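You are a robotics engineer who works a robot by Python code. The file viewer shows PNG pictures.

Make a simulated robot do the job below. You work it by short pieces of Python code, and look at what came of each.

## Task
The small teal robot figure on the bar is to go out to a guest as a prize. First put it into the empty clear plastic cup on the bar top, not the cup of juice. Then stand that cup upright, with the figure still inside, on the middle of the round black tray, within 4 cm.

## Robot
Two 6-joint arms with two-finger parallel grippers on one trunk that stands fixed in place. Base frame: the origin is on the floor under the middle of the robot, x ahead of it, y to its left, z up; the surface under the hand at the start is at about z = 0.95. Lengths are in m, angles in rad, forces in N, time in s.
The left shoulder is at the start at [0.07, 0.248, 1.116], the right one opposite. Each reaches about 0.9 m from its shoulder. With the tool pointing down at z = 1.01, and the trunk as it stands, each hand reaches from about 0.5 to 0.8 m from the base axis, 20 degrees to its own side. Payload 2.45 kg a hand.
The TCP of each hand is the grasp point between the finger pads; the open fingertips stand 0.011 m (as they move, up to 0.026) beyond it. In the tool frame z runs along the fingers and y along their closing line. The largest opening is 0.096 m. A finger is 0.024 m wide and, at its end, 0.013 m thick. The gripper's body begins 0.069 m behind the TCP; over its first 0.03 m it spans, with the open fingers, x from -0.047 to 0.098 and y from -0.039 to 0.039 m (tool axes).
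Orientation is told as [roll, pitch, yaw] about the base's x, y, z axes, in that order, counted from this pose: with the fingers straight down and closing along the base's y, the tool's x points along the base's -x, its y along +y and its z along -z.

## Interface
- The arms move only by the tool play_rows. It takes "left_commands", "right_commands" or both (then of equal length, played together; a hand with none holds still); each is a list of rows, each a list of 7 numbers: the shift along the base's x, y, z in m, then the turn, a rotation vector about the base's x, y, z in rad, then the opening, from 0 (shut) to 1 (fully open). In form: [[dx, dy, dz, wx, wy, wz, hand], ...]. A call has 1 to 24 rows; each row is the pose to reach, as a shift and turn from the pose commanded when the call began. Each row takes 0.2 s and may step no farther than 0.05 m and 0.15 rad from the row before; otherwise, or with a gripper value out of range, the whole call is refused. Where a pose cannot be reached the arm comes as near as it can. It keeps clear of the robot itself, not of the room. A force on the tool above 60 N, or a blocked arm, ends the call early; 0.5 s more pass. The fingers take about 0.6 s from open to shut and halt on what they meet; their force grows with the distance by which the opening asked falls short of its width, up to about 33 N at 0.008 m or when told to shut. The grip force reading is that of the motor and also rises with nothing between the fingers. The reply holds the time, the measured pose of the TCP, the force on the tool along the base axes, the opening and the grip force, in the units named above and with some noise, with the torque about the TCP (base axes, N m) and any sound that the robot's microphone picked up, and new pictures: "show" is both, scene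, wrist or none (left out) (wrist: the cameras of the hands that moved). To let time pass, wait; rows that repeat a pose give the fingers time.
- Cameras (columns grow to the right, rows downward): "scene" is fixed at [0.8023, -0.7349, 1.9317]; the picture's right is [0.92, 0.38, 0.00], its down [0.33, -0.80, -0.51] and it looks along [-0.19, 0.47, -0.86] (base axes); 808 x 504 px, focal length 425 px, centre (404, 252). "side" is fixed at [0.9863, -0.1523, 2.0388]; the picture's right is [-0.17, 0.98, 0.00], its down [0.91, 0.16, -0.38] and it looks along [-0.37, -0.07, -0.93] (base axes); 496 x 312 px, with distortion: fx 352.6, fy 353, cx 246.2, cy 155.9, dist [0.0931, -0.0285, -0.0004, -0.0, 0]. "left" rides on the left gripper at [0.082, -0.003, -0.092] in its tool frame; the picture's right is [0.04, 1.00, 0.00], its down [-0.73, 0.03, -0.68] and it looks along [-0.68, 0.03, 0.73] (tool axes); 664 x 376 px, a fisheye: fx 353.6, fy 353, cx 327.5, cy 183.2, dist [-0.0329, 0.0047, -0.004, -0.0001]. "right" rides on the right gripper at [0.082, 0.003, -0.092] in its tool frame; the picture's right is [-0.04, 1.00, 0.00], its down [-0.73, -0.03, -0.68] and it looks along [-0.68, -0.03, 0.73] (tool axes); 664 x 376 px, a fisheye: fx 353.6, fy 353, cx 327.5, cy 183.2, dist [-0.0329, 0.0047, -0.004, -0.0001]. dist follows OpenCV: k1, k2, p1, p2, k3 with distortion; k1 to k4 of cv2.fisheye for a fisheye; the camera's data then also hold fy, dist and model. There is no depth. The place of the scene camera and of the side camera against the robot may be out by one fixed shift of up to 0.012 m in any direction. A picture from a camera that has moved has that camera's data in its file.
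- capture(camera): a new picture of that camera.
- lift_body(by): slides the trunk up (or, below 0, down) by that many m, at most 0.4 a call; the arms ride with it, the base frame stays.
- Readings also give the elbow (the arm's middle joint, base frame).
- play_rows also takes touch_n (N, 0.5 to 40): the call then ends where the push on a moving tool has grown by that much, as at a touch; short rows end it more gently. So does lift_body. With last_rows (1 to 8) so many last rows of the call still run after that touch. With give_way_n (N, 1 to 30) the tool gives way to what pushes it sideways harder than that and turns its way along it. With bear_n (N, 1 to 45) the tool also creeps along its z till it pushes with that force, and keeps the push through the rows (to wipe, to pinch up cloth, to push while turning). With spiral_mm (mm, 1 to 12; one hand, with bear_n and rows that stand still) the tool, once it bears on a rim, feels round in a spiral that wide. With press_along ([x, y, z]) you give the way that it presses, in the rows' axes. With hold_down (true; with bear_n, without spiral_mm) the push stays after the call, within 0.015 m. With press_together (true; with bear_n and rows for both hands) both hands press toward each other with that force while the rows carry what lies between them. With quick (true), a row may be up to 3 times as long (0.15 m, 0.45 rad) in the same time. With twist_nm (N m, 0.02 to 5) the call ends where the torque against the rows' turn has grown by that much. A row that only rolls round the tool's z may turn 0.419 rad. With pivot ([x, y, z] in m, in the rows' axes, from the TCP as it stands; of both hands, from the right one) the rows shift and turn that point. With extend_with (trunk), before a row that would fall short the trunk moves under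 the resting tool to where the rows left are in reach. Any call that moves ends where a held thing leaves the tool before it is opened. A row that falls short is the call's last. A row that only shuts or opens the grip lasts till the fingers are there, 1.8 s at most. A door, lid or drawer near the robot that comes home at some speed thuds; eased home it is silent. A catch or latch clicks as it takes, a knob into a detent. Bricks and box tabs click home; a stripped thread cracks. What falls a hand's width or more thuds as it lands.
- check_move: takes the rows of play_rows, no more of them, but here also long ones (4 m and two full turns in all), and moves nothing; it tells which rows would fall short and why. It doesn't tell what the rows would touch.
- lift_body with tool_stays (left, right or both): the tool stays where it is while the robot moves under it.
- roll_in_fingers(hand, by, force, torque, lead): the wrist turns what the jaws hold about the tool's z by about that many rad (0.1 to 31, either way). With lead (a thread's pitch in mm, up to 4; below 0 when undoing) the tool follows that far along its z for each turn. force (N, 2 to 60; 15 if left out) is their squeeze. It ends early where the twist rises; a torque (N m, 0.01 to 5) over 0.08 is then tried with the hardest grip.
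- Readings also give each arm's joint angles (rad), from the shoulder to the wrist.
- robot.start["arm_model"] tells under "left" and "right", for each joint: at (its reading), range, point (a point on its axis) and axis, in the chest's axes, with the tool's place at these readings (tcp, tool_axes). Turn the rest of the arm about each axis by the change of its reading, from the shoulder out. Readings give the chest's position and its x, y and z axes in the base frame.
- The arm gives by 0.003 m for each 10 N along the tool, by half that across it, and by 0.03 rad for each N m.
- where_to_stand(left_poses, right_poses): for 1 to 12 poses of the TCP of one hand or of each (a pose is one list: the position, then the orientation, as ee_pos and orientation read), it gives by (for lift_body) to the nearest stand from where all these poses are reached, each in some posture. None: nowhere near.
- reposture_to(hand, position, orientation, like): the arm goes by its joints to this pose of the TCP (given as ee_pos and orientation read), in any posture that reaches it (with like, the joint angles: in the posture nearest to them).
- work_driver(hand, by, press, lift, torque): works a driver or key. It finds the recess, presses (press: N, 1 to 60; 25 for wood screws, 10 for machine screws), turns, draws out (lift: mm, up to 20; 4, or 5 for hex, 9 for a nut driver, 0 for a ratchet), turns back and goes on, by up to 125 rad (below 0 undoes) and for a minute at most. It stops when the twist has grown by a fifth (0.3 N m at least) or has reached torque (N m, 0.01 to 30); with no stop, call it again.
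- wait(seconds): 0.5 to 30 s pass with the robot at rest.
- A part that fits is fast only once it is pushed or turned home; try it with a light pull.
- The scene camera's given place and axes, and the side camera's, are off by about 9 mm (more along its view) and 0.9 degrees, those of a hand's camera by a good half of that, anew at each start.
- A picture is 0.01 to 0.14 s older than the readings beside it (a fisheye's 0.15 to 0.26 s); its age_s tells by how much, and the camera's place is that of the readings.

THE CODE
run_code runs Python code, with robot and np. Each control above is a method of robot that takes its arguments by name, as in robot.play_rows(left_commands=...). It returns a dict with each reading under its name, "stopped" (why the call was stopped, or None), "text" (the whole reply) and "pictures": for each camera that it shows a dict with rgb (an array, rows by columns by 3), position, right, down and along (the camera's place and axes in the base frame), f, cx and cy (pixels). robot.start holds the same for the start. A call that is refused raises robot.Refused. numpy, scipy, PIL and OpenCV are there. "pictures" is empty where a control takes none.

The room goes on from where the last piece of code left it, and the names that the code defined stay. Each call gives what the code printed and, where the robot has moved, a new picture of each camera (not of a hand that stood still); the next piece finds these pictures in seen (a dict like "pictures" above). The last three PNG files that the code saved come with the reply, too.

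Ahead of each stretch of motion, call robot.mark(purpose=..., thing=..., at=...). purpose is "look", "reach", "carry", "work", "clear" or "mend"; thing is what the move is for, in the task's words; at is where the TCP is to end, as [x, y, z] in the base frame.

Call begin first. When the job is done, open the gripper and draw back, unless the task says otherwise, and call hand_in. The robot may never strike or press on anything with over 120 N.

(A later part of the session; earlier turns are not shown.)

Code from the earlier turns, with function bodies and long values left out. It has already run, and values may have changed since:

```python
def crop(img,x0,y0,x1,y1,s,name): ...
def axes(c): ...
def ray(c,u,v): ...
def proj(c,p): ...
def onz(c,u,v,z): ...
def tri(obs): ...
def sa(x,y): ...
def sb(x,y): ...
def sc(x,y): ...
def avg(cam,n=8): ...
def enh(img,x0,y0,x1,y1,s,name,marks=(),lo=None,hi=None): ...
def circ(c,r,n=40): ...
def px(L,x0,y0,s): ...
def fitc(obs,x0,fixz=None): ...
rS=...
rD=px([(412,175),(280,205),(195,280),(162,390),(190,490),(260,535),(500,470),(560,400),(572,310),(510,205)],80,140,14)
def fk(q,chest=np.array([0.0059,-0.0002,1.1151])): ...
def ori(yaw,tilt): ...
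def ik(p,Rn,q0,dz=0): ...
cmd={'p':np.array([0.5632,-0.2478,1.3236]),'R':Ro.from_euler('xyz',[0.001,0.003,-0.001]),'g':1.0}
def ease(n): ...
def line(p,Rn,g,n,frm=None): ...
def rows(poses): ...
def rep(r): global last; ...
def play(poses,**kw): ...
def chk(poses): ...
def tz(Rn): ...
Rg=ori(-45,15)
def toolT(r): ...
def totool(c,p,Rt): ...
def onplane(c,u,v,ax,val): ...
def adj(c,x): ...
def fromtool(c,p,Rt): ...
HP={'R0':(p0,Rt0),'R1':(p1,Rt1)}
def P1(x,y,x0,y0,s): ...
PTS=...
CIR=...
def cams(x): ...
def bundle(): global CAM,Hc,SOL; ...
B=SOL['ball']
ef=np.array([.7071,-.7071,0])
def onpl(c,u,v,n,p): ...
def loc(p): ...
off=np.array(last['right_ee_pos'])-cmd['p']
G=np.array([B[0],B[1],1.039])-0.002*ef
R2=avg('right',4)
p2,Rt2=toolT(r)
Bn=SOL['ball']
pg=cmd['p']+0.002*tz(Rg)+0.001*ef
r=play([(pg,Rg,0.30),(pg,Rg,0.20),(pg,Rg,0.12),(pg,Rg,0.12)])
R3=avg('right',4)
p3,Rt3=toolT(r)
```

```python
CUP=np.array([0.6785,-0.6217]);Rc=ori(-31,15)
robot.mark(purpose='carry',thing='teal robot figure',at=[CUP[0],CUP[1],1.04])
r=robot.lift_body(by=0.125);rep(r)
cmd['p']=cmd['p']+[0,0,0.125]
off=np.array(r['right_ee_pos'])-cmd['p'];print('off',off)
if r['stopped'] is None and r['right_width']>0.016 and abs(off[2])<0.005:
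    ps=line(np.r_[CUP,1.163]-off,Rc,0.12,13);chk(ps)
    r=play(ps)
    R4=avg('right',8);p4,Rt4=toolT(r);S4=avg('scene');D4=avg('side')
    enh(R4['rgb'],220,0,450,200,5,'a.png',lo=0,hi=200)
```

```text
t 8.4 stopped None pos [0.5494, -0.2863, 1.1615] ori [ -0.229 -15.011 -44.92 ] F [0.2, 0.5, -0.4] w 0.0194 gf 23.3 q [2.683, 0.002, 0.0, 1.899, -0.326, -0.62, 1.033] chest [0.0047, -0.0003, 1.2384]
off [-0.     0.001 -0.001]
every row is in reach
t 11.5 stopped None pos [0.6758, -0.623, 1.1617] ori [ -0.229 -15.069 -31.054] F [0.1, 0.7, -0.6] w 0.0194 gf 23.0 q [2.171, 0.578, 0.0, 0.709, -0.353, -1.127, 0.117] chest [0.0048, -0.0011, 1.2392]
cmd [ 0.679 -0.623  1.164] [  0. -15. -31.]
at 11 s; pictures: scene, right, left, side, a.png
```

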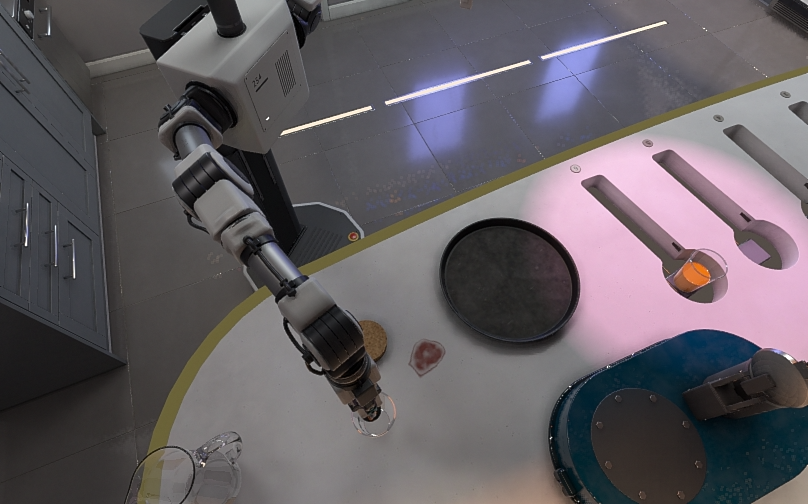

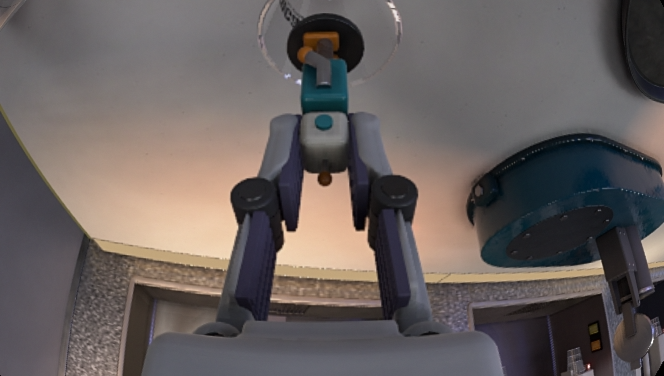

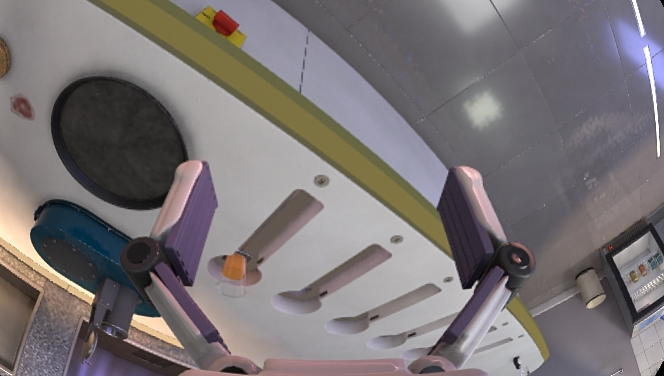

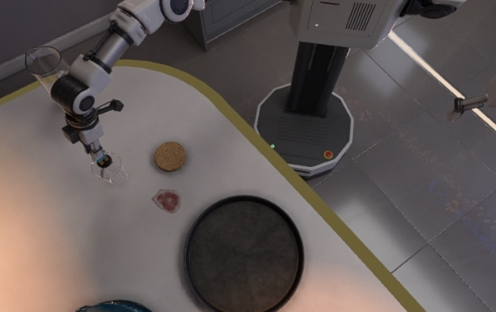

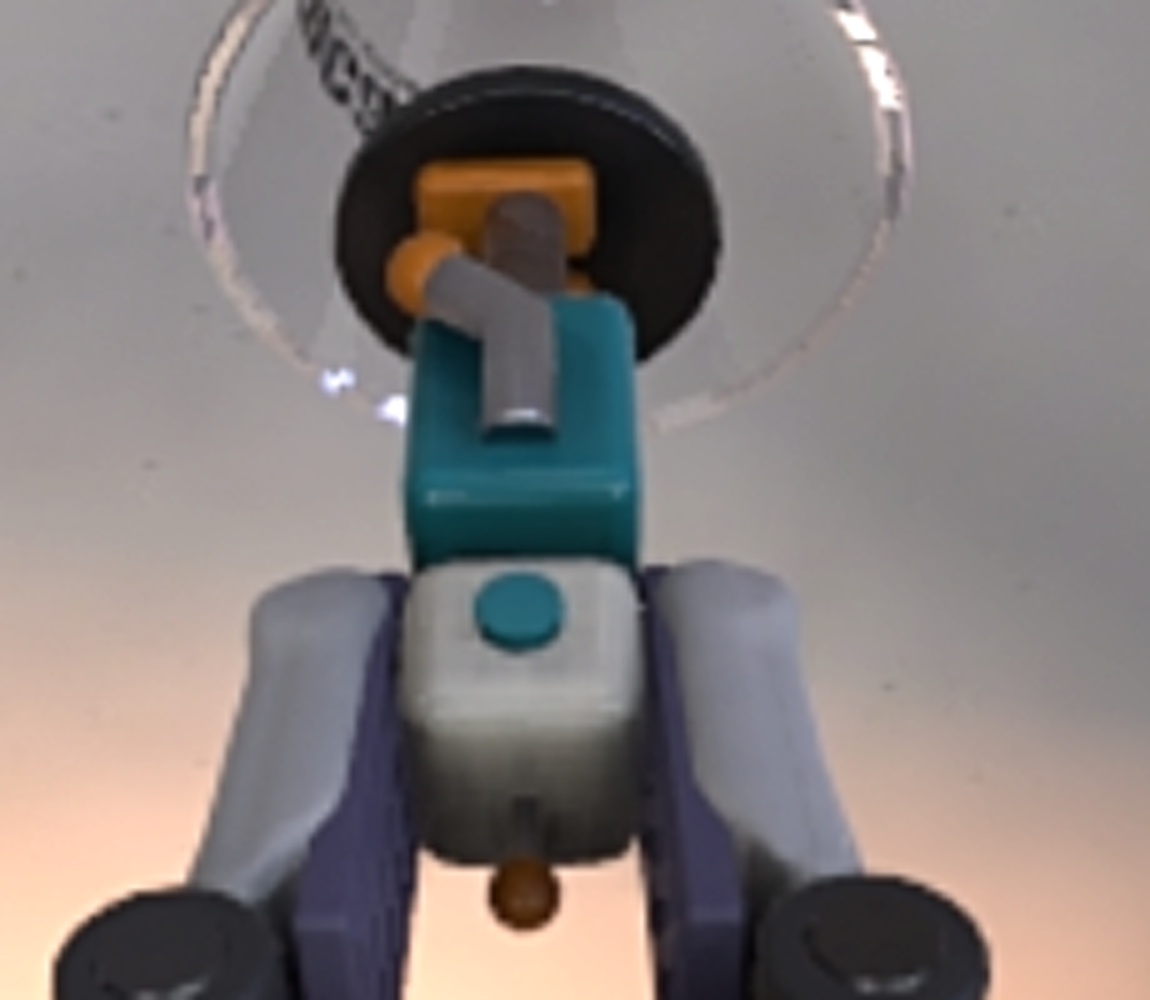

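```python
rR4=px([(245,20),(208,90),(198,160),(212,235),(260,318),(338,380),(395,408),(680,415),(780,365),(850,295),(890,210),(897,140),(880,75),(850,15)],220,0,5)
HP['R4']=(p4,Rt4);CIR['rim'][0].append(('R4',rR4))
c4=fromtool(Hc,p4,Rt4)
print('rim',fitc([(c4,rR4)],[.68,-.62,.04,1.05],1.0535))
fb=px([(335,230),(350,165),(400,105),(660,105),(700,165),(722,235),(700,305),(645,358),(400,352),(355,300)],220,0,5)
zb=0.955+(p4[2]-p3[2]);print('fig base',zb,fitc([(c4,fb)],[.68,-.62,.02,1.05],zb))
c3=fromtool(Hc,p3,Rt3);print('fig base before',fitc([(c3,fb)],[.55,-.29,.02,1.05],.955),p3,p4)
bundle()
enh(S4['rgb'],335,365,415,450,10,'a.png',lo=0,hi=200)
enh(D4['rgb'],70,120,140,200,12,'b.png',lo=0,hi=200)
```

```text
rim (array([ 0.686, -0.627,  0.042]), 0.0001)
fig base 1.0789999999999997 (array([ 0.677, -0.624,  0.021]), 0.0004)
fig base before (array([ 0.55 , -0.288,  0.021]), 0.0004) [ 0.549 -0.287  1.038] [ 0.676 -0.623  1.162]
cost 41.54358255448145 213
[[ -0.639   2.29   -4.792  -9.352   8.71   -5.391]
 [ -3.062   1.243  -5.726  -6.193   5.411  -1.79 ]
 [  1.971   0.937  -9.411   4.702  14.598 -10.581]]
tip1 [ 734.7 -502.6  951. ] [('S', [-0.2, -0.0]), ('D', [-0.2, -0.2]), ('R0', [-0.3, 0.3]), ('R1', [0.3, -0.5]), ('R2', [0.5, -0.0])]
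tip2 [ 699.  -484.3  952.5] [('S', [-0.2, 0.1]), ('D', [-0.1, -0.3]), ('R0', [-0.4, 0.1]), ('R1', [1.7, -0.0]), ('R2', [0.2, -0.2])]
hole [ 726.8 -445.9  953.5] [('S', [-0.2, -0.1]), ('D', [-0.1, 0.1]), ('R0', [-0.1, 0.2]), ('R1', [0.4, 0.2]), ('R2', [-0.1, -0.3])]
ball [ 549.3 -288.9 1040.1] [('S', [0.3, 0.1]), ('D', [0.4, 0.1]), ('R1', [1.8, -0.3]), ('R2', [-2.1, 0.3])]
sp1 [ 913.6 -129.2  953.7] [('S', [-0.1, 0.1]), ('D', [0.1, -0.0]), ('R0', [0.1, 0.2])]
sp2 [912.6 -72.8 953.2] [('S', [-0.0, 0.1]), ('D', [0.1, -0.0]), ('R0', [-0.1, 0.2])]
trc [ 854.4 -183.5  955.1] [('S', [-1.3, 0.2]), ('D', [0.1, 0.2]), ('R0', [0.5, 1.5])]
ear [ 540.2 -279.3 1023. ] [('R1', [2.9, -0.1]), ('R2', [-0.9, 0.1])]
hand [ 530.9 -282.1  985.7] [('R1', [3.3, -0.0]), ('R2', [-1.0, 0.0])]
rim [ 683.3 -625.8   41.8 1057.3]
base [ 682.  -626.1   27.4  951.2]
tray [ 851.8 -188.   173.7  974.1]
[ 17.523 -24.014  11.515  11.066]
at 11 s; pictures: a.png, b.png
```

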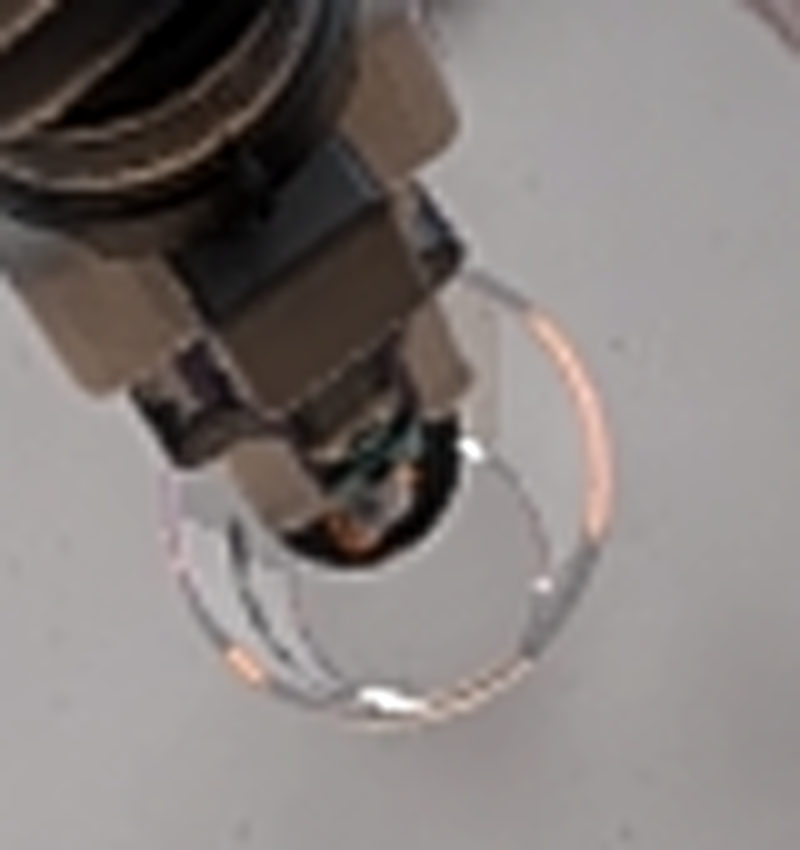

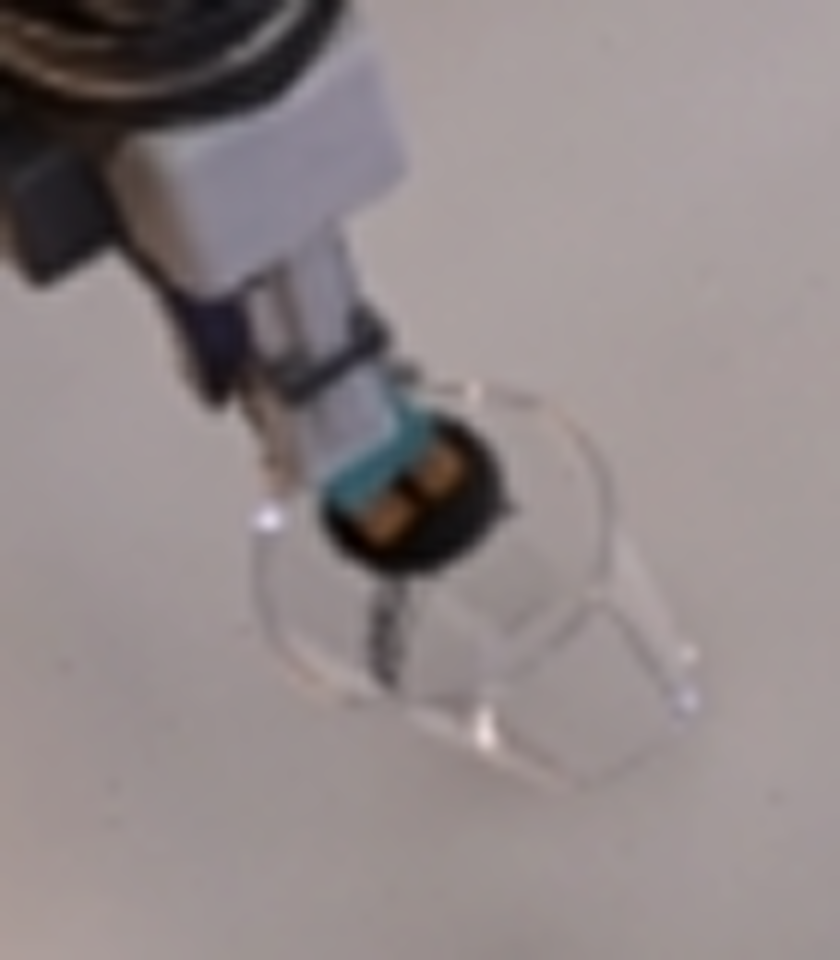

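```python
fS=px([(283,540),(310,560),(350,568),(400,553),(440,510),(460,455),(458,420)],335,365,10)
fD=px([(322,510),(340,552),(400,575),(460,555),(500,505),(490,445),(450,415)],70,120,12)
print(fitc([(CAM['S'],fS),(CAM['D'],fD)],[.68,-.62,.02,1.08]))
print(fitc([(CAM['S'],fS),(CAM['D'],fD),(CAM['R4'],fb)],[.68,-.62,.02,1.08]))
print('rim',fitc([(CAM['S'],rS),(CAM['D'],rD)],[.68,-.62,.04,1.05]),fitc([(CAM['S'],rS),(CAM['D'],rD),(CAM['R4'],rR4)],[.68,-.62,.04,1.05]))
for k,f,rr in [('S',fS,rS),('D',fD,rD),('R4',fb,rR4)]:
    a=fitc([(CAM[k],f)],[.68,-.62,.02,1.08],1.080)[0];b=fitc([(CAM[k],rr)],[.68,-.62,.04,1.05],1.057)[0];print(k,a*1000,b*1000,(b-a)*1000)
```

```text
(array([ 0.677, -0.625,  0.021,  1.078]), 0.0003)
(array([ 0.677, -0.625,  0.021,  1.079]), 0.0005)
rim (array([ 0.683, -0.626,  0.042,  1.058]), 0.0006) (array([ 0.683, -0.626,  0.042,  1.059]), 0.0005)
S [ 677.6 -625.7   20.5] [ 682.8 -625.8   42.1] [ 5.2 -0.1 21.6]
D [ 677.7 -624.5   20.9] [ 682.7 -626.5   41.7] [ 5.  -2.  20.8]
R4 [ 677.2 -624.4   21. ] [ 684.6 -626.7   41.7] [ 7.4 -2.3 20.7]
at 11 s; pictures: none, as the robot has not moved
```

```python
robot.mark(purpose='carry',thing='teal robot figure',at=[0.682,-0.624,1.04])
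r=play(line(cmd['p']+[0.0062,-0.0008,-0.014],Rc,0.12,3))
r=robot.lift_body(by=-0.095);rep(r)
cmd['p']=cmd['p']+[0,0,-0.095]
R5=avg('right',8);p5,Rt5=toolT(r);S5=avg('scene');D5=avg('side')
enh(R5['rgb'],170,0,490,260,4,'a.png',lo=0,hi=200)
enh(S5['rgb'],335,365,415,450,10,'b.png',lo=0,hi=200)
enh(D5['rgb'],70,120,140,200,12,'c.png',lo=0,hi=200)
```

```text
t 13.4 stopped None pos [0.6829, -0.6247, 1.1498] ori [ -0.229 -15.069 -31.054] F [0.5, 0.3, -0.7] w 0.0194 gf 22.7 q [2.128, 0.571, 0.0, 0.674, -0.326, -1.124, 0.106] chest [0.0047, -0.001, 1.2392]
cmd [ 0.685 -0.623  1.15 ] [  0. -15. -31.]
t 15.2 stopped None pos [0.682, -0.6223, 1.0552] ori [ -0.229 -15.069 -31.054] F [0.9, -0.3, -1.5] w 0.0194 gf 22.8 q [2.129, 0.571, 0.0, 0.679, -0.328, -1.119, 0.11] chest [0.0036, -0.0013, 1.1453]
at 15 s; pictures: scene, right, left, side, a.png, b.png, c.png
```

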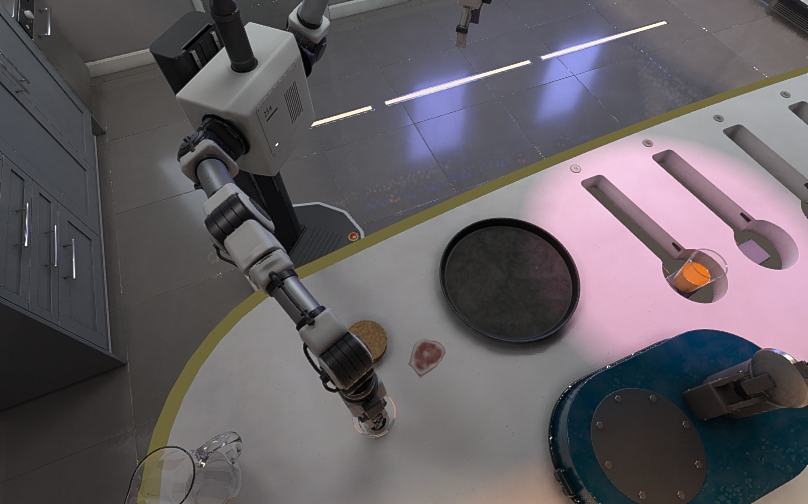

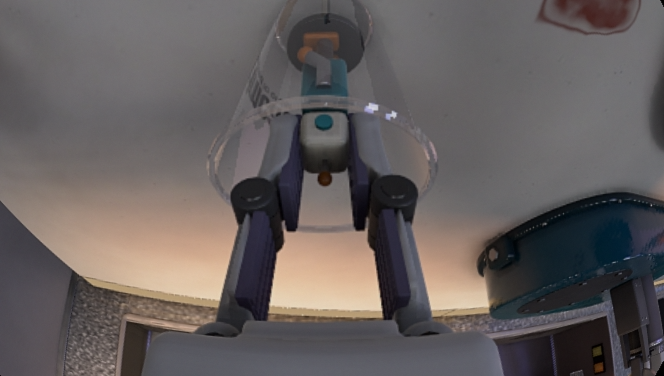

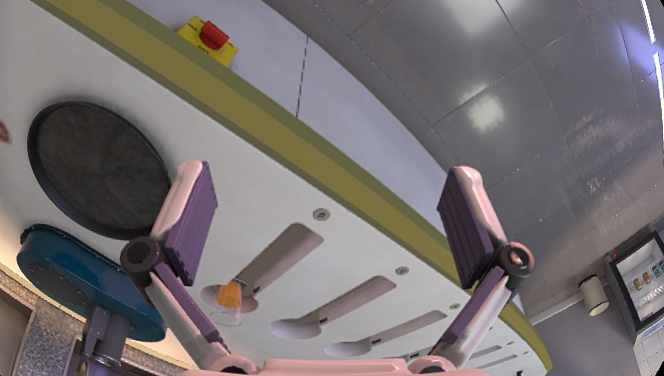

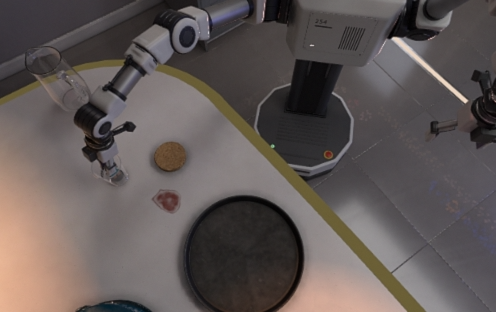

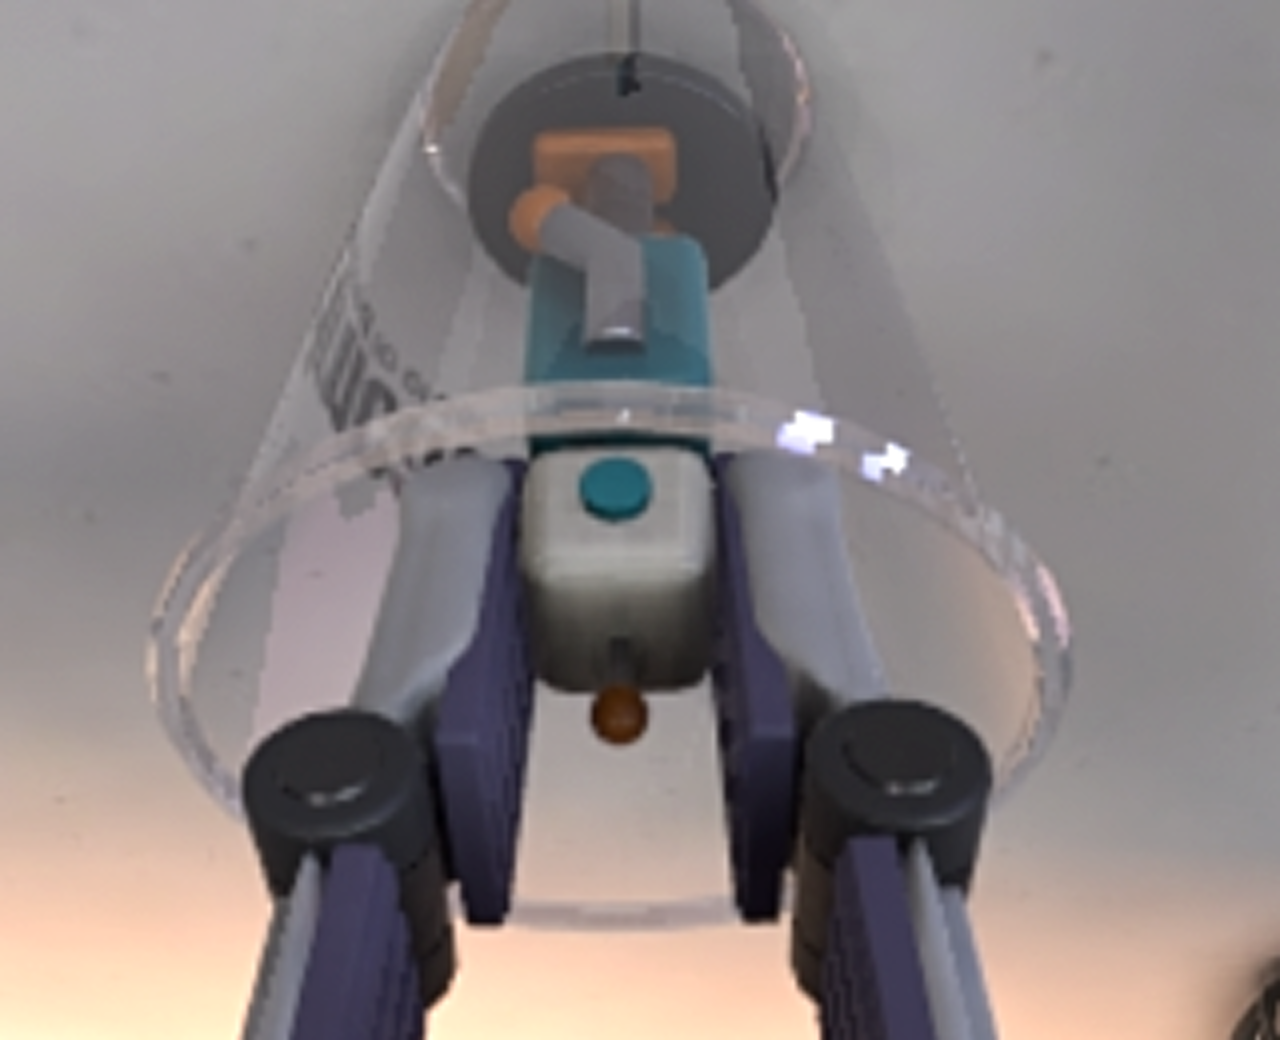

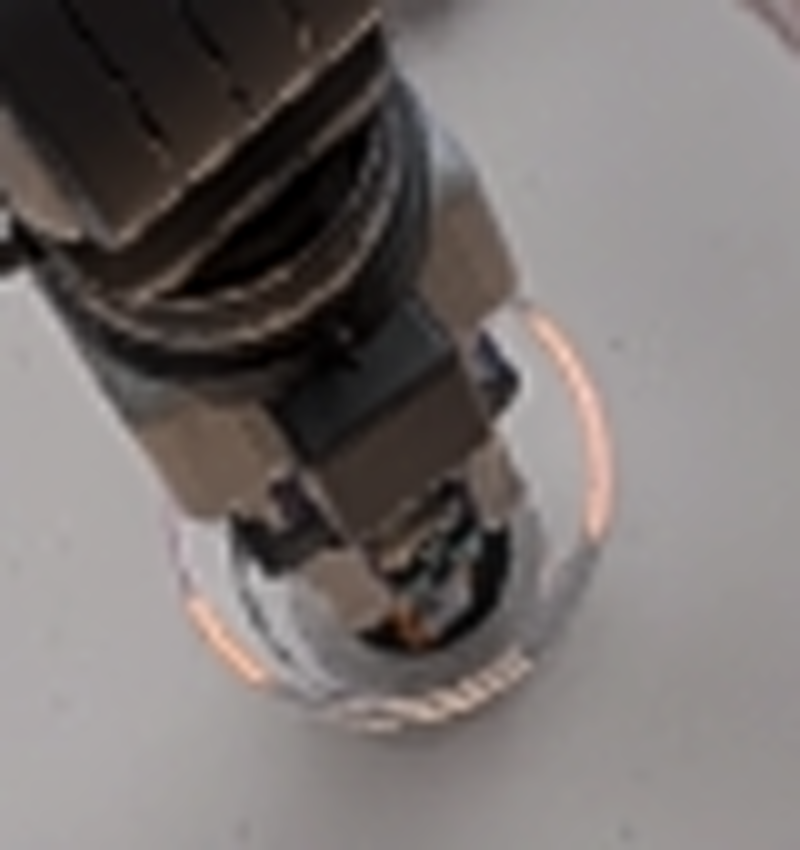

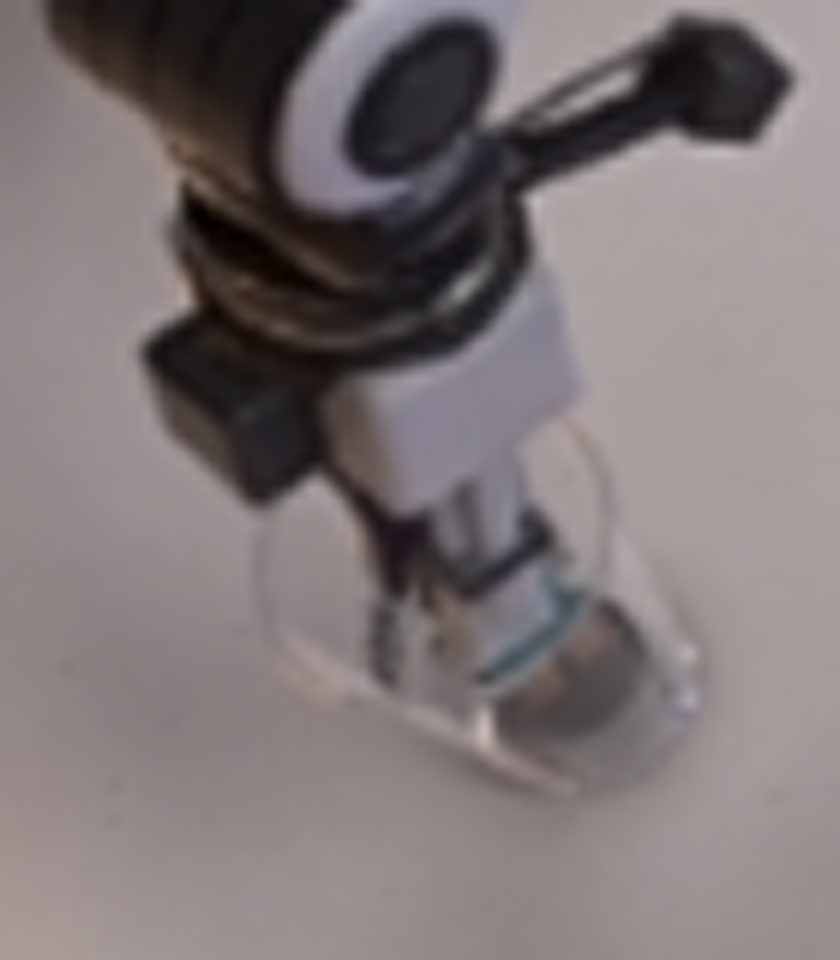

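```python
c5=fromtool(Hc,p5,Rt5)
rR5=px([(625,415),(450,430),(300,490),(200,580),(165,670),(195,765),(620,915),(1020,770),(1055,660),(1030,570),(885,460),(805,432)],170,0,4)
bR5=px([(455,30),(428,100),(432,150),(460,200),(785,175),(805,100),(785,40)],170,0,4)
print('rim free',fitc([(c5,rR5),(CAM['S'],rS),(CAM['D'],rD)],[.68,-.62,.04,1.05]))
for z in [1.054,1.057,1.060]: print(z,fitc([(c5,rR5)],[.68,-.62,.04,1.05],z)[0]*1000)
for z in [.951,.955]: print(z,fitc([(c5,bR5)],[.68,-.62,.04,1.05],z)[0]*1000)
print('fig',fitc([(c5,fb)],[.68,-.62,.02,1.05],.956+p5[2]-p3[2])[0]*1000, p5)
Ht=Hc
for pt in [(333,765),(245,790),(898,755),(990,775)]:
    q=onplane(Ht,*P1(*pt,170,0,4),0,0.016);w=p5+Rt5@q-[0,0,0.014];print(q*1000,w*1000,np.hypot(*(w[:2]-[.6835,-.626]))*1000)
```

```text
rim free (array([ 0.683, -0.625,  0.042,  1.059]), 0.0008)
1.054 [ 690.1 -628.7   44.1]
1.057 [ 686.3 -626.2   42.4]
1.06 [ 682.5 -623.6   40.6]
0.951 [ 684.9 -626.1   27.7]
0.955 [ 682.8 -624.7   27.1]
fig [ 683.4 -623.7   21. ] [ 0.682 -0.622  1.055]
[ 16.    -19.948 -28.332] [ 652.205 -627.512 1064.475] 31.33118682156849
[ 16.    -26.128 -30.842] [ 648.458 -632.458 1066.922] 35.63216080850076
[ 16.     20.572 -28.282] [ 673.155 -592.828 1064.27 ] 34.74804980191733
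[ 16.     26.946 -30.552] [ 675.947 -587.059 1066.438] 39.66679678288583
at 15 s; pictures: none, as the robot has not moved
```

```python
pa=cmd['p'].copy()
sh=np.array([0.0003,-0.0015,0])
ps=[(pa+sh*min(1,(i+1)/2)+[0,0,-d],Rc,0.12) for i,d in enumerate([0.004,0.008,0.011,0.013,0.015,0.017,0.019])]
r=play(ps,touch_n=2.5);print(r['text'][:400])
R6=avg('right',6);p6,Rt6=toolT(r)
enh(R6['rgb'],170,0,490,290,4,'a.png',lo=0,hi=200)
```

```text
t 17.1 stopped stopped in row 7 (right hand): the force on the tool changed by as much as was asked; the commanded pose now lies on the row's line, as far along as the tool got pos [0.6837, -0.6254, 1.0408] ori [ -0.229 -15.069 -31.054] F [-1.1, -0.1, 1.3] w 0.0194 gf 23.3 q [2.108, 0.576, 0.0, 0.682, -0.319, -1.098, 0.105] chest [0.0038, -0.0012, 1.1452]
cmd [ 0.685 -0.625  1.036] [  0. -15. -31.]
time_s: 17.1
left_ee_pos: [0.5639, 0.2477, 1.2957]
left_orientation: [0.003, 0.002, 0.001]
left_wrist_force: [-0.4, 0.1, -1.0]
left_torque: [0.0, 0.01, -0.01]
left_width: 0.0958
left_finger_force: 0.0
left_joint angles: [2.737, 0.002, 0.0, 1.185, -0.002, -1.552, 0.0]
left_elbow: [0.2467, 0.2473, 1.48]
right_ee_pos: [0.6837, -0.6254, 1.0408]
right_orientation: [-0.004, -0.263, -0.542]
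right_wrist_f
at 17 s; pictures: scene, right, side, a.png
```

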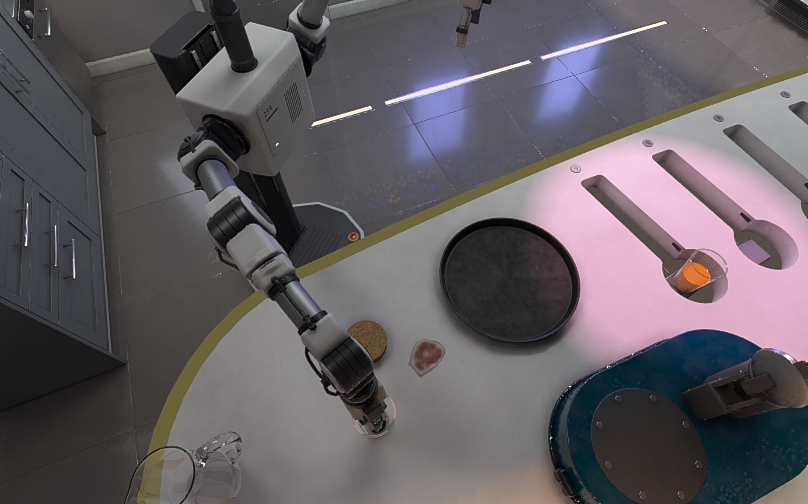

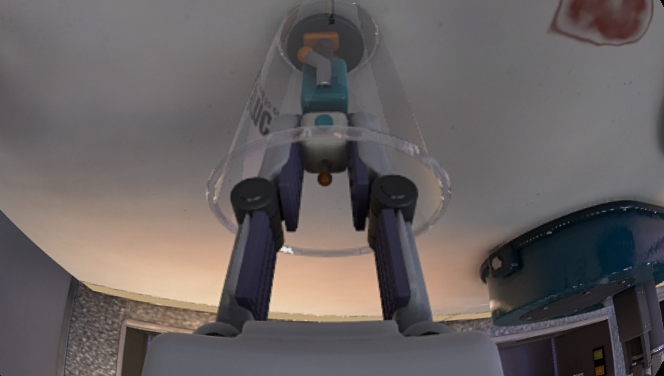

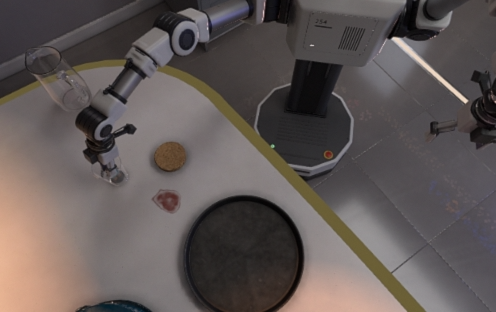

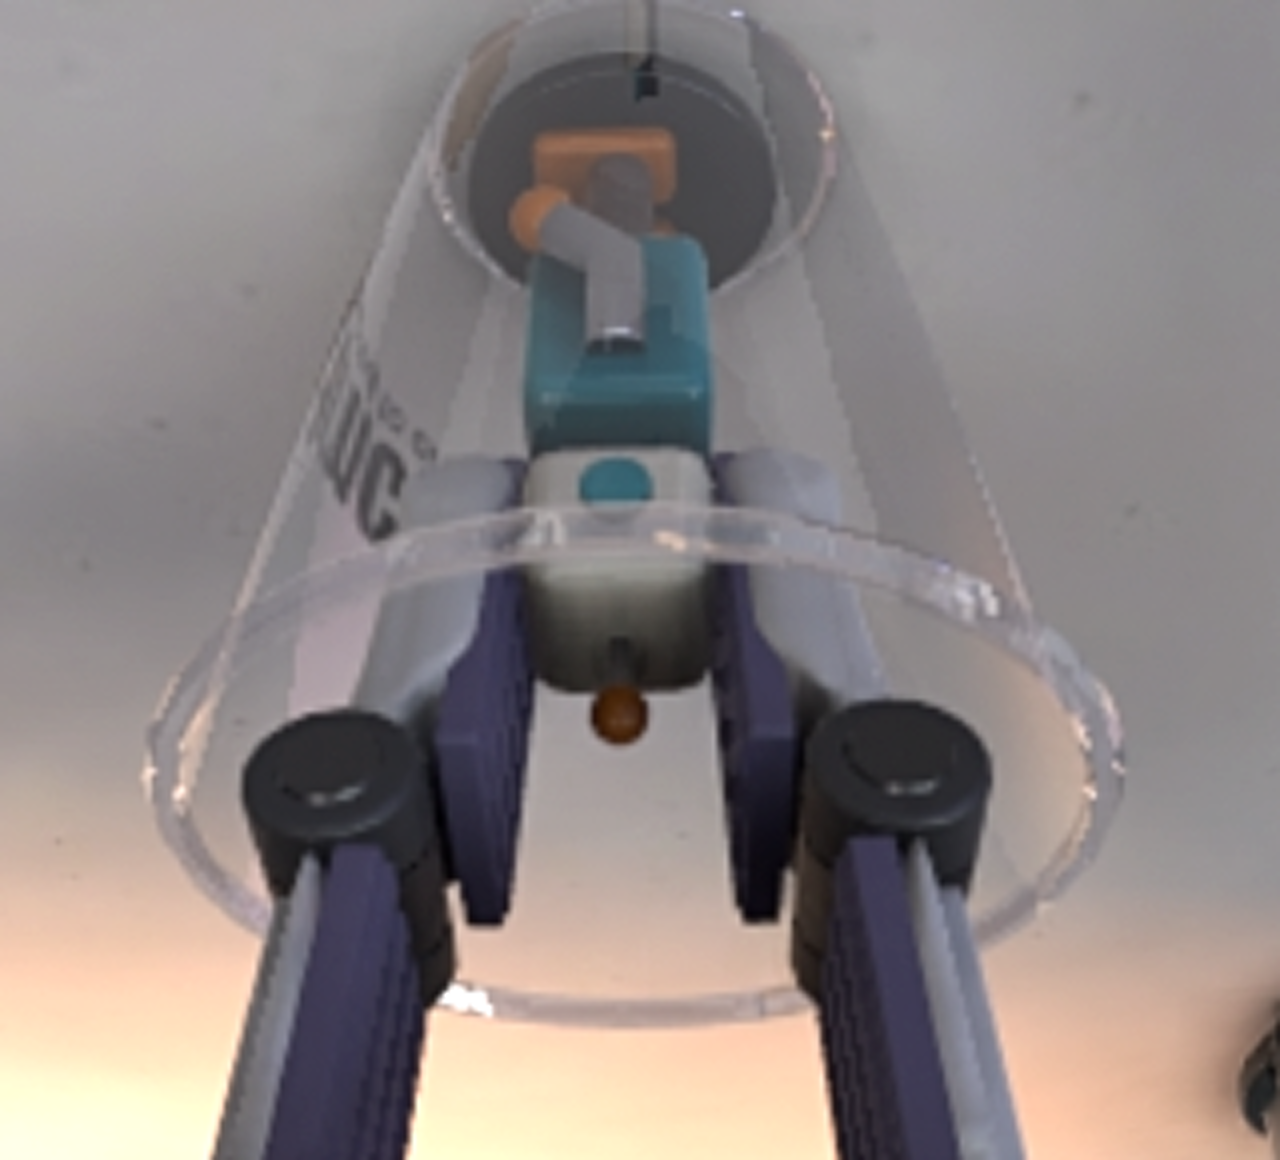

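```python
cmd['p']=np.array([0.685,-0.625,1.0408])
off=np.array([-0.0015,0.0,0.0])
CUP=np.array([0.6835,-0.6258])
def hf(yaw): return np.array([np.cos(np.radians(yaw)),np.sin(np.radians(yaw)),0])
for yaw in [-20,-31,-40]:
  for th in [42,45]:
    Gc=np.r_[CUP,1.018]-0.008*hf(yaw);Rk=ori(yaw,th)
    print(yaw,th,[ (ik(p,Rk,[2.3,.6,0,1.2,-1,-.4,.7],0.03)[0]) for p in [Gc,Gc-0.09*tz(Rk)]])
yawc,thc=-31,44
Rk=ori(yawc,thc);Gc=np.r_[CUP,1.018]-0.008*hf(yawc);prec=Gc-0.092*tz(Rk);print(Gc,prec)
from scipy.interpolate import PchipInterpolator as PI
def path(keys,times):
    # keys: (row, pos, yaw, tilt, grip)
    t=[k[0] for k in keys];Y=np.array([np.r_[k[1],k[2],k[3],k[4]] for k in keys])
    f=PI([t[0]-1]+t+[t[-1]+1],np.r_[Y[:1],Y,Y[-1:]])
    return [(y[:3],ori(y[3],y[4]),y[5]) for y in f(times)]
pa=cmd['p'].copy();up=-tz(Rc)
keys=[(0,pa,-31,15,0.12),(1,pa,-31,15,0.27),(3,pa,-31,15,0.27),(7,pa+0.060*up,-31,15,0.27),(10,(pa+0.064*up+prec-off)/2+[0,0,0.008],-31,30,1.0),(13,prec-off,yawc,thc,1.0)]
ps=path(keys,np.arange(1,14));q=np.array(last['right_joint angles'])
for p,Rn,g in ps:
    q,e=ik(p+off,Rn,q,0.03);tip=p+off+0.025*tz(Rn);print(p,round(g,2),q,round(e,4),'tip h,z',np.round([(tip[:2]-CUP)@hf(-31)[:2],tip[2]],3))
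chk(ps)
```

```text
-20 42 [array([ 2.387,  0.761,  0.   ,  1.348, -1.052, -0.283,  0.515]), array([ 2.719,  0.875,  0.   ,  1.594, -1.415, -0.495,  0.758])]
-20 45 [array([ 2.4  ,  0.778,  0.   ,  1.389, -1.315, -0.232,  0.759]), array([ 2.745,  0.914,  0.   ,  1.649, -1.614, -0.479,  0.918])]
-31 42 [array([ 2.368,  0.7  ,  0.   ,  1.368, -1.378, -0.362,  1.037]), array([ 2.664,  0.765,  0.   ,  1.62 , -1.56 , -0.551,  1.151])]
-31 45 [array([ 2.377,  0.712,  0.   ,  1.41 , -1.625, -0.342,  1.269]), array([ 2.679,  0.789,  0.   ,  1.677, -1.751, -0.55 ,  1.317])]
-40 42 [array([ 2.34 ,  0.644,  0.   ,  1.358, -1.452, -0.451,  1.279]), array([ 2.608,  0.667,  0.   ,  1.607, -1.566, -0.609,  1.369])]
-40 45 [array([ 2.347,  0.651,  0.   ,  1.399, -1.653, -0.443,  1.47 ]), array([ 2.617,  0.679,  0.   ,  1.663, -1.738, -0.613,  1.528])]
[ 0.677 -0.622  1.018] [ 0.622 -0.589  1.084]
[ 0.685 -0.625  1.041] 0.27 [ 2.081  0.574  0.     0.644 -0.297 -1.112  0.09 ] 0.0 tip h,z [0.006 1.017]
[ 0.685 -0.625  1.041] 0.27 [ 2.081  0.574  0.     0.644 -0.297 -1.112  0.09 ] 0.0 tip h,z [0.006 1.017]
[ 0.685 -0.625  1.041] 0.27 [ 2.081  0.574  0.     0.644 -0.297 -1.112  0.09 ] 0.0 tip h,z [0.006 1.017]
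[ 0.684 -0.624  1.05 ] 0.27 [ 2.096  0.572  0.     0.645 -0.304 -1.126  0.093] 0.0 tip h,z [0.005 1.025]
[ 0.681 -0.622  1.069] 0.27 [ 2.131  0.57   0.     0.648 -0.32  -1.155  0.098] 0.0 tip h,z [0.001 1.045]
[ 0.676 -0.62   1.089] 0.27 [ 2.172  0.567  0.     0.66  -0.339 -1.181  0.106] 0.0 tip h,z [-0.004  1.065]
[ 0.672 -0.617  1.099] 0.27 [ 2.211  0.568  0.     0.699 -0.361 -1.18   0.121] 0.0 tip h,z [-0.009  1.075]
[ 0.665 -0.613  1.1  ] 0.46 [ 2.308  0.586  0.     0.87  -0.448 -1.058  0.189] 0.0 tip h,z [-0.016  1.076]
[ 0.656 -0.608  1.101] 0.81 [ 2.437  0.622  0.     1.108 -0.625 -0.863  0.334] 0.0 tip h,z [-0.024  1.078]
[ 0.647 -0.603  1.101] 1.0 [ 2.536  0.661  0.     1.294 -0.846 -0.714  0.523] 0.0 tip h,z [-0.032  1.08 ]
[ 0.637 -0.597  1.097] 1.0 [ 2.611  0.706  0.     1.459 -1.141 -0.607  0.781] 0.0 tip h,z [-0.041  1.077]
[ 0.628 -0.591  1.089] 1.0 [ 2.664  0.757  0.     1.603 -1.509 -0.555  1.105] 0.0 tip h,z [-0.05  1.07]
[ 0.623 -0.589  1.084] 1.0 [ 2.681  0.782  0.     1.663 -1.688 -0.553  1.261] 0.0 tip h,z [-0.055  1.066]
every row is in reach
at 17 s; pictures: scene, side
```

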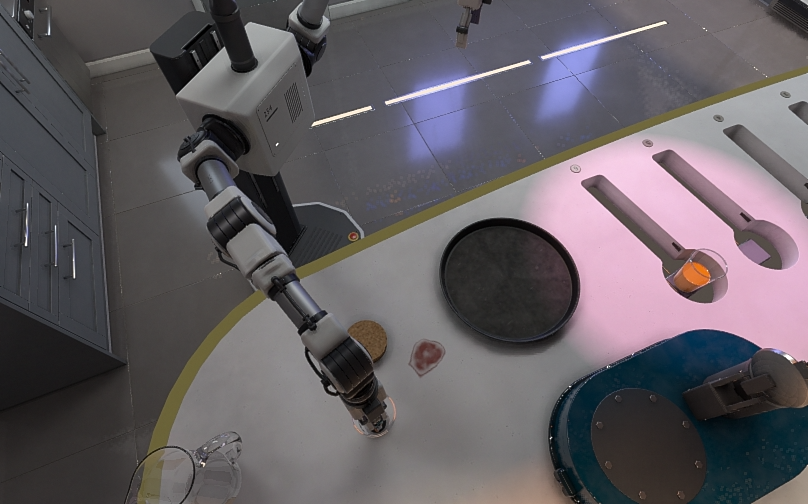

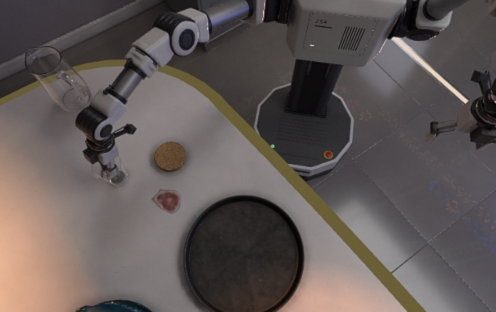

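```python
pu=pa+0.062*up
robot.mark(purpose='clear',thing='teal robot figure',at=(pu+off).tolist())
r=play([(pa,Rc,0.27),(pa,Rc,0.27)]+line(pu,Rc,0.27,4,frm=(pa,Rc,0.27)))
if r['stopped'] is None and r['right_finger_force']<3:
    robot.mark(purpose='reach',thing='clear plastic cup',at=Gc.tolist())
    keys=[(0,pu,-31,15,0.27),(3,(pu+prec-off)/2+[0.004,-0.0025,0.008],-31,27,1.0),(7,prec-off,yawc,thc,1.0)]
    r=play(path(keys,np.arange(1,8)))
R7=avg('right',6);p7,Rt7=toolT(r);S7=avg('scene');D7=avg('side')
enh(R7['rgb'],170,0,490,260,4,'a.png',lo=0,hi=200)
enh(S7['rgb'],325,355,415,450,10,'b.png',lo=0,hi=200)
```

```text
t 19.0 stopped None pos [0.669, -0.6159, 1.1002] ori [ -0.115 -15.069 -31.054] F [0.2, 0.3, 0.0] w 0.0258 gf 0.1 q [2.246, 0.571, 0.0, 0.745, -0.386, -1.164, 0.14] chest [0.004, -0.0014, 1.1452]
cmd [ 0.671 -0.617  1.101] [  0. -15. -31.]
t 21.5 stopped None pos [0.6223, -0.5867, 1.084] ori [ -0.286 -44.003 -30.825] F [0.3, 0.0, 0.5] w 0.0959 gf 0.1 q [2.69, 0.778, 0.0, 1.674, -1.698, -0.56, 1.274] chest [0.0033, -0.0013, 1.1453]
cmd [ 0.623 -0.589  1.084] [  0. -44. -31.]
at 22 s; pictures: scene, right, side, a.png, b.png
```

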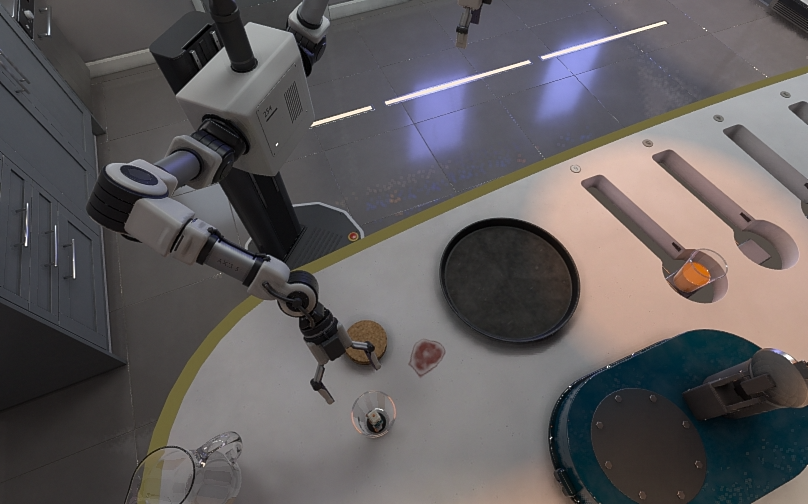

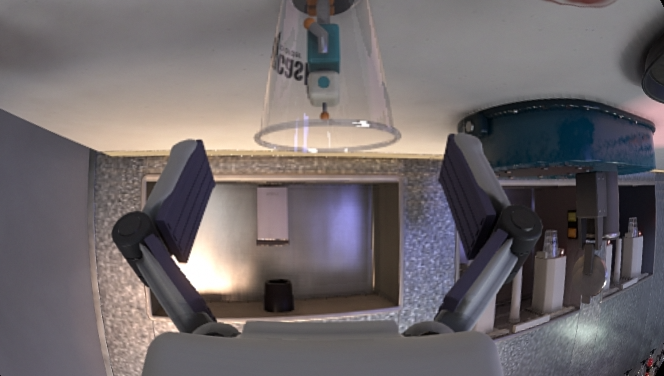

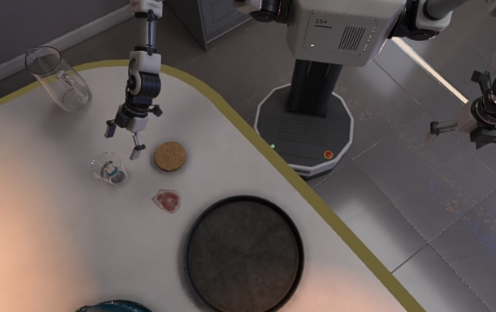

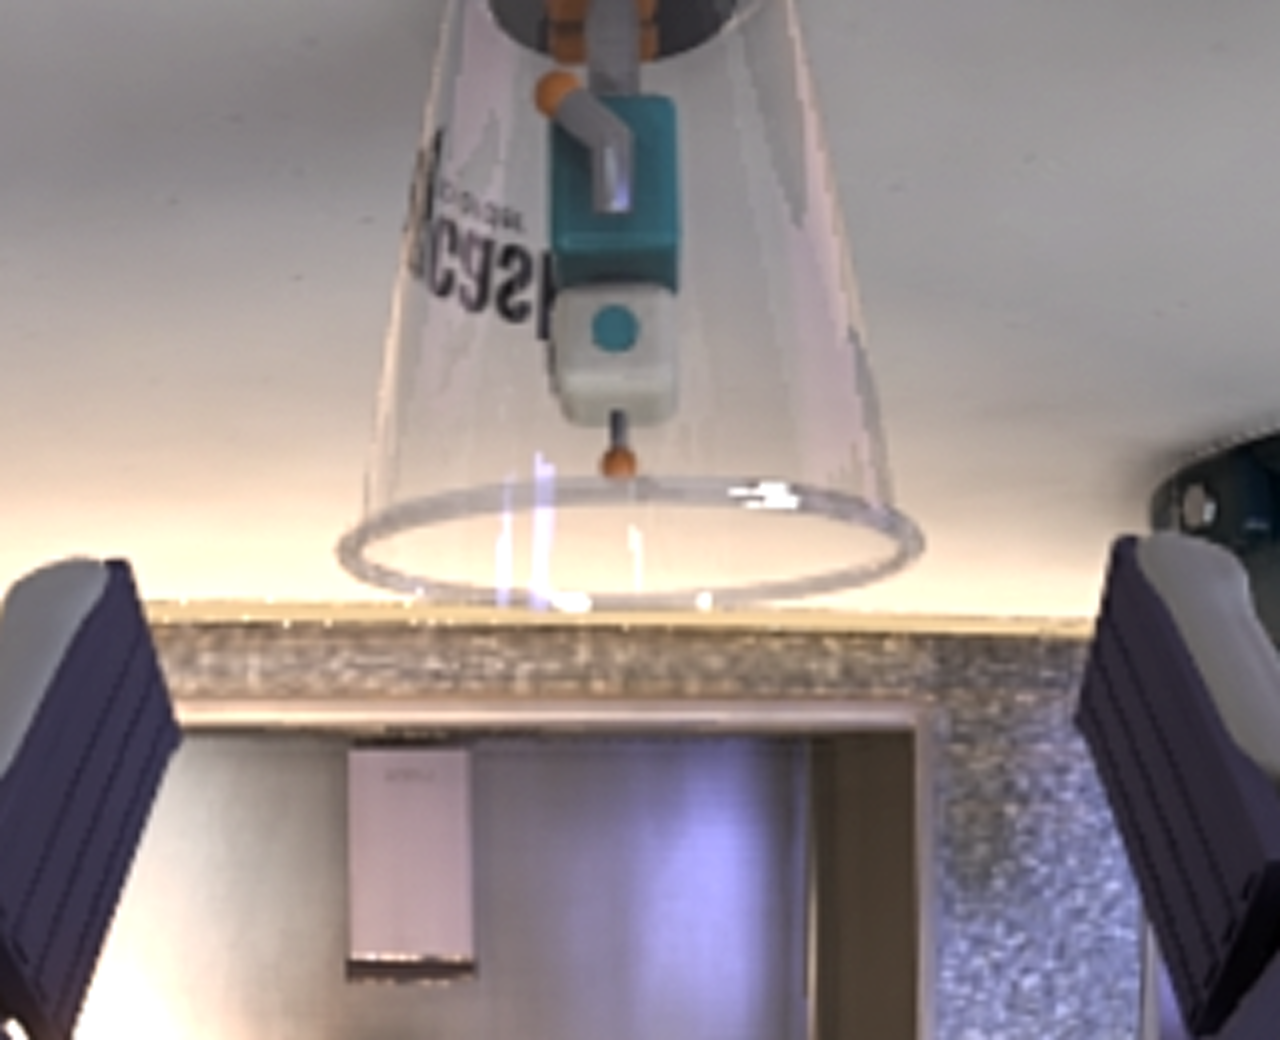

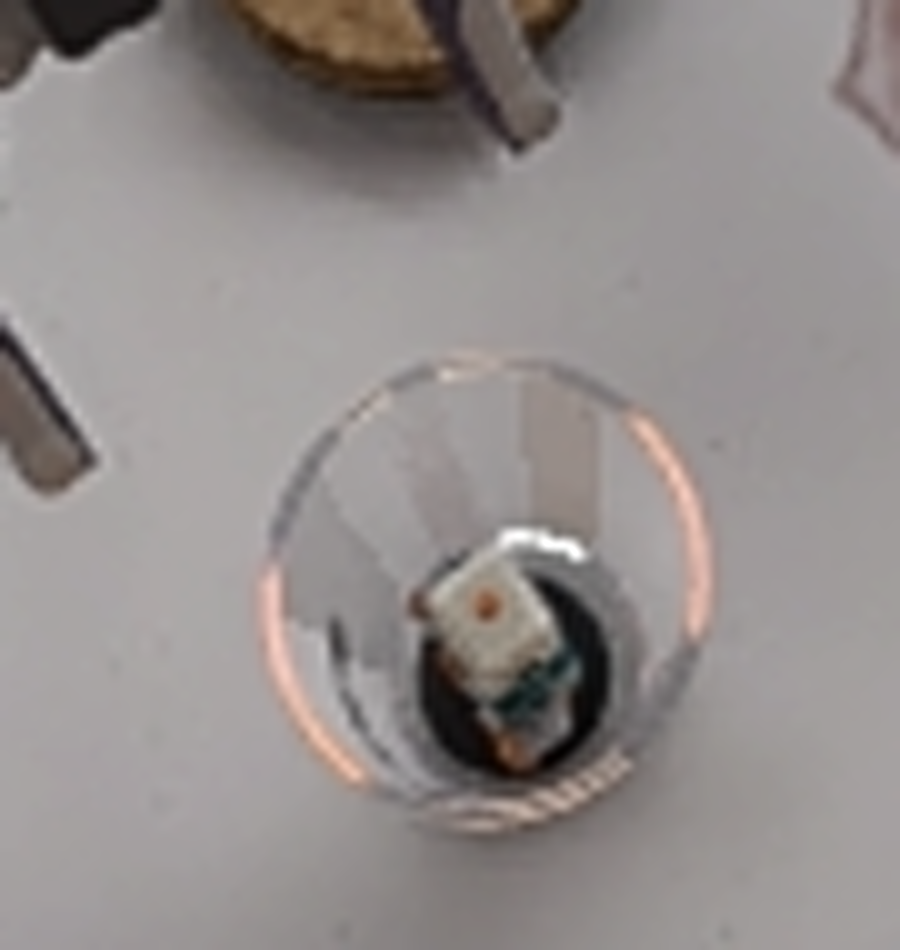

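```python
c7=fromtool(Hc,p7,Rt7);e=hf(-31);lat=np.array([-e[1],e[0],0]);C3=np.r_[CUP,0]
for n,pt in [('rimL',(337,552)),('rimR',(926,545)),('wallL',(380,400)),('wallR',(872,400)),('wallL',(410,230)),('wallR',(845,230)),('ball',(618,463))]:
    w=onpl(c7,*P1(*pt,170,0,4),e,C3);print(n,np.round([(w-C3)@lat*1000,w[2]*1000],1))
for pt in [(125,562),(1115,540)]:
    w=p7+Rt7@onplane(Hc,*P1(*pt,170,0,4),0,0.0115);print('tip',np.round([(w-C3)@e*1000,(w-C3)@lat*1000,w[2]*1000],1))
print('tcp',(p7-C3)@e,(p7-C3)@lat)
off=p7-cmd['p'];print(off)
chk(line(Gc-off,Rk,0.93,6))
```

```text
rimL [ -42.6 1055.9]
rimR [  45.2 1056.4]
wallL [ -36.6 1032.2]
wallR [  38.1 1033.8]
wallL [ -32.8 1003.5]
wallR [  35.5 1005.2]
ball [  -0.3 1043.5]
tip [ -76.9  -45.7 1072.1]
tip [ -76.8   49.  1071.6]
tcp -0.07259662753195244 0.0019949112729572846
[-0.001  0.002 -0.   ]
every row is in reach
at 22 s; pictures: scene, side
```

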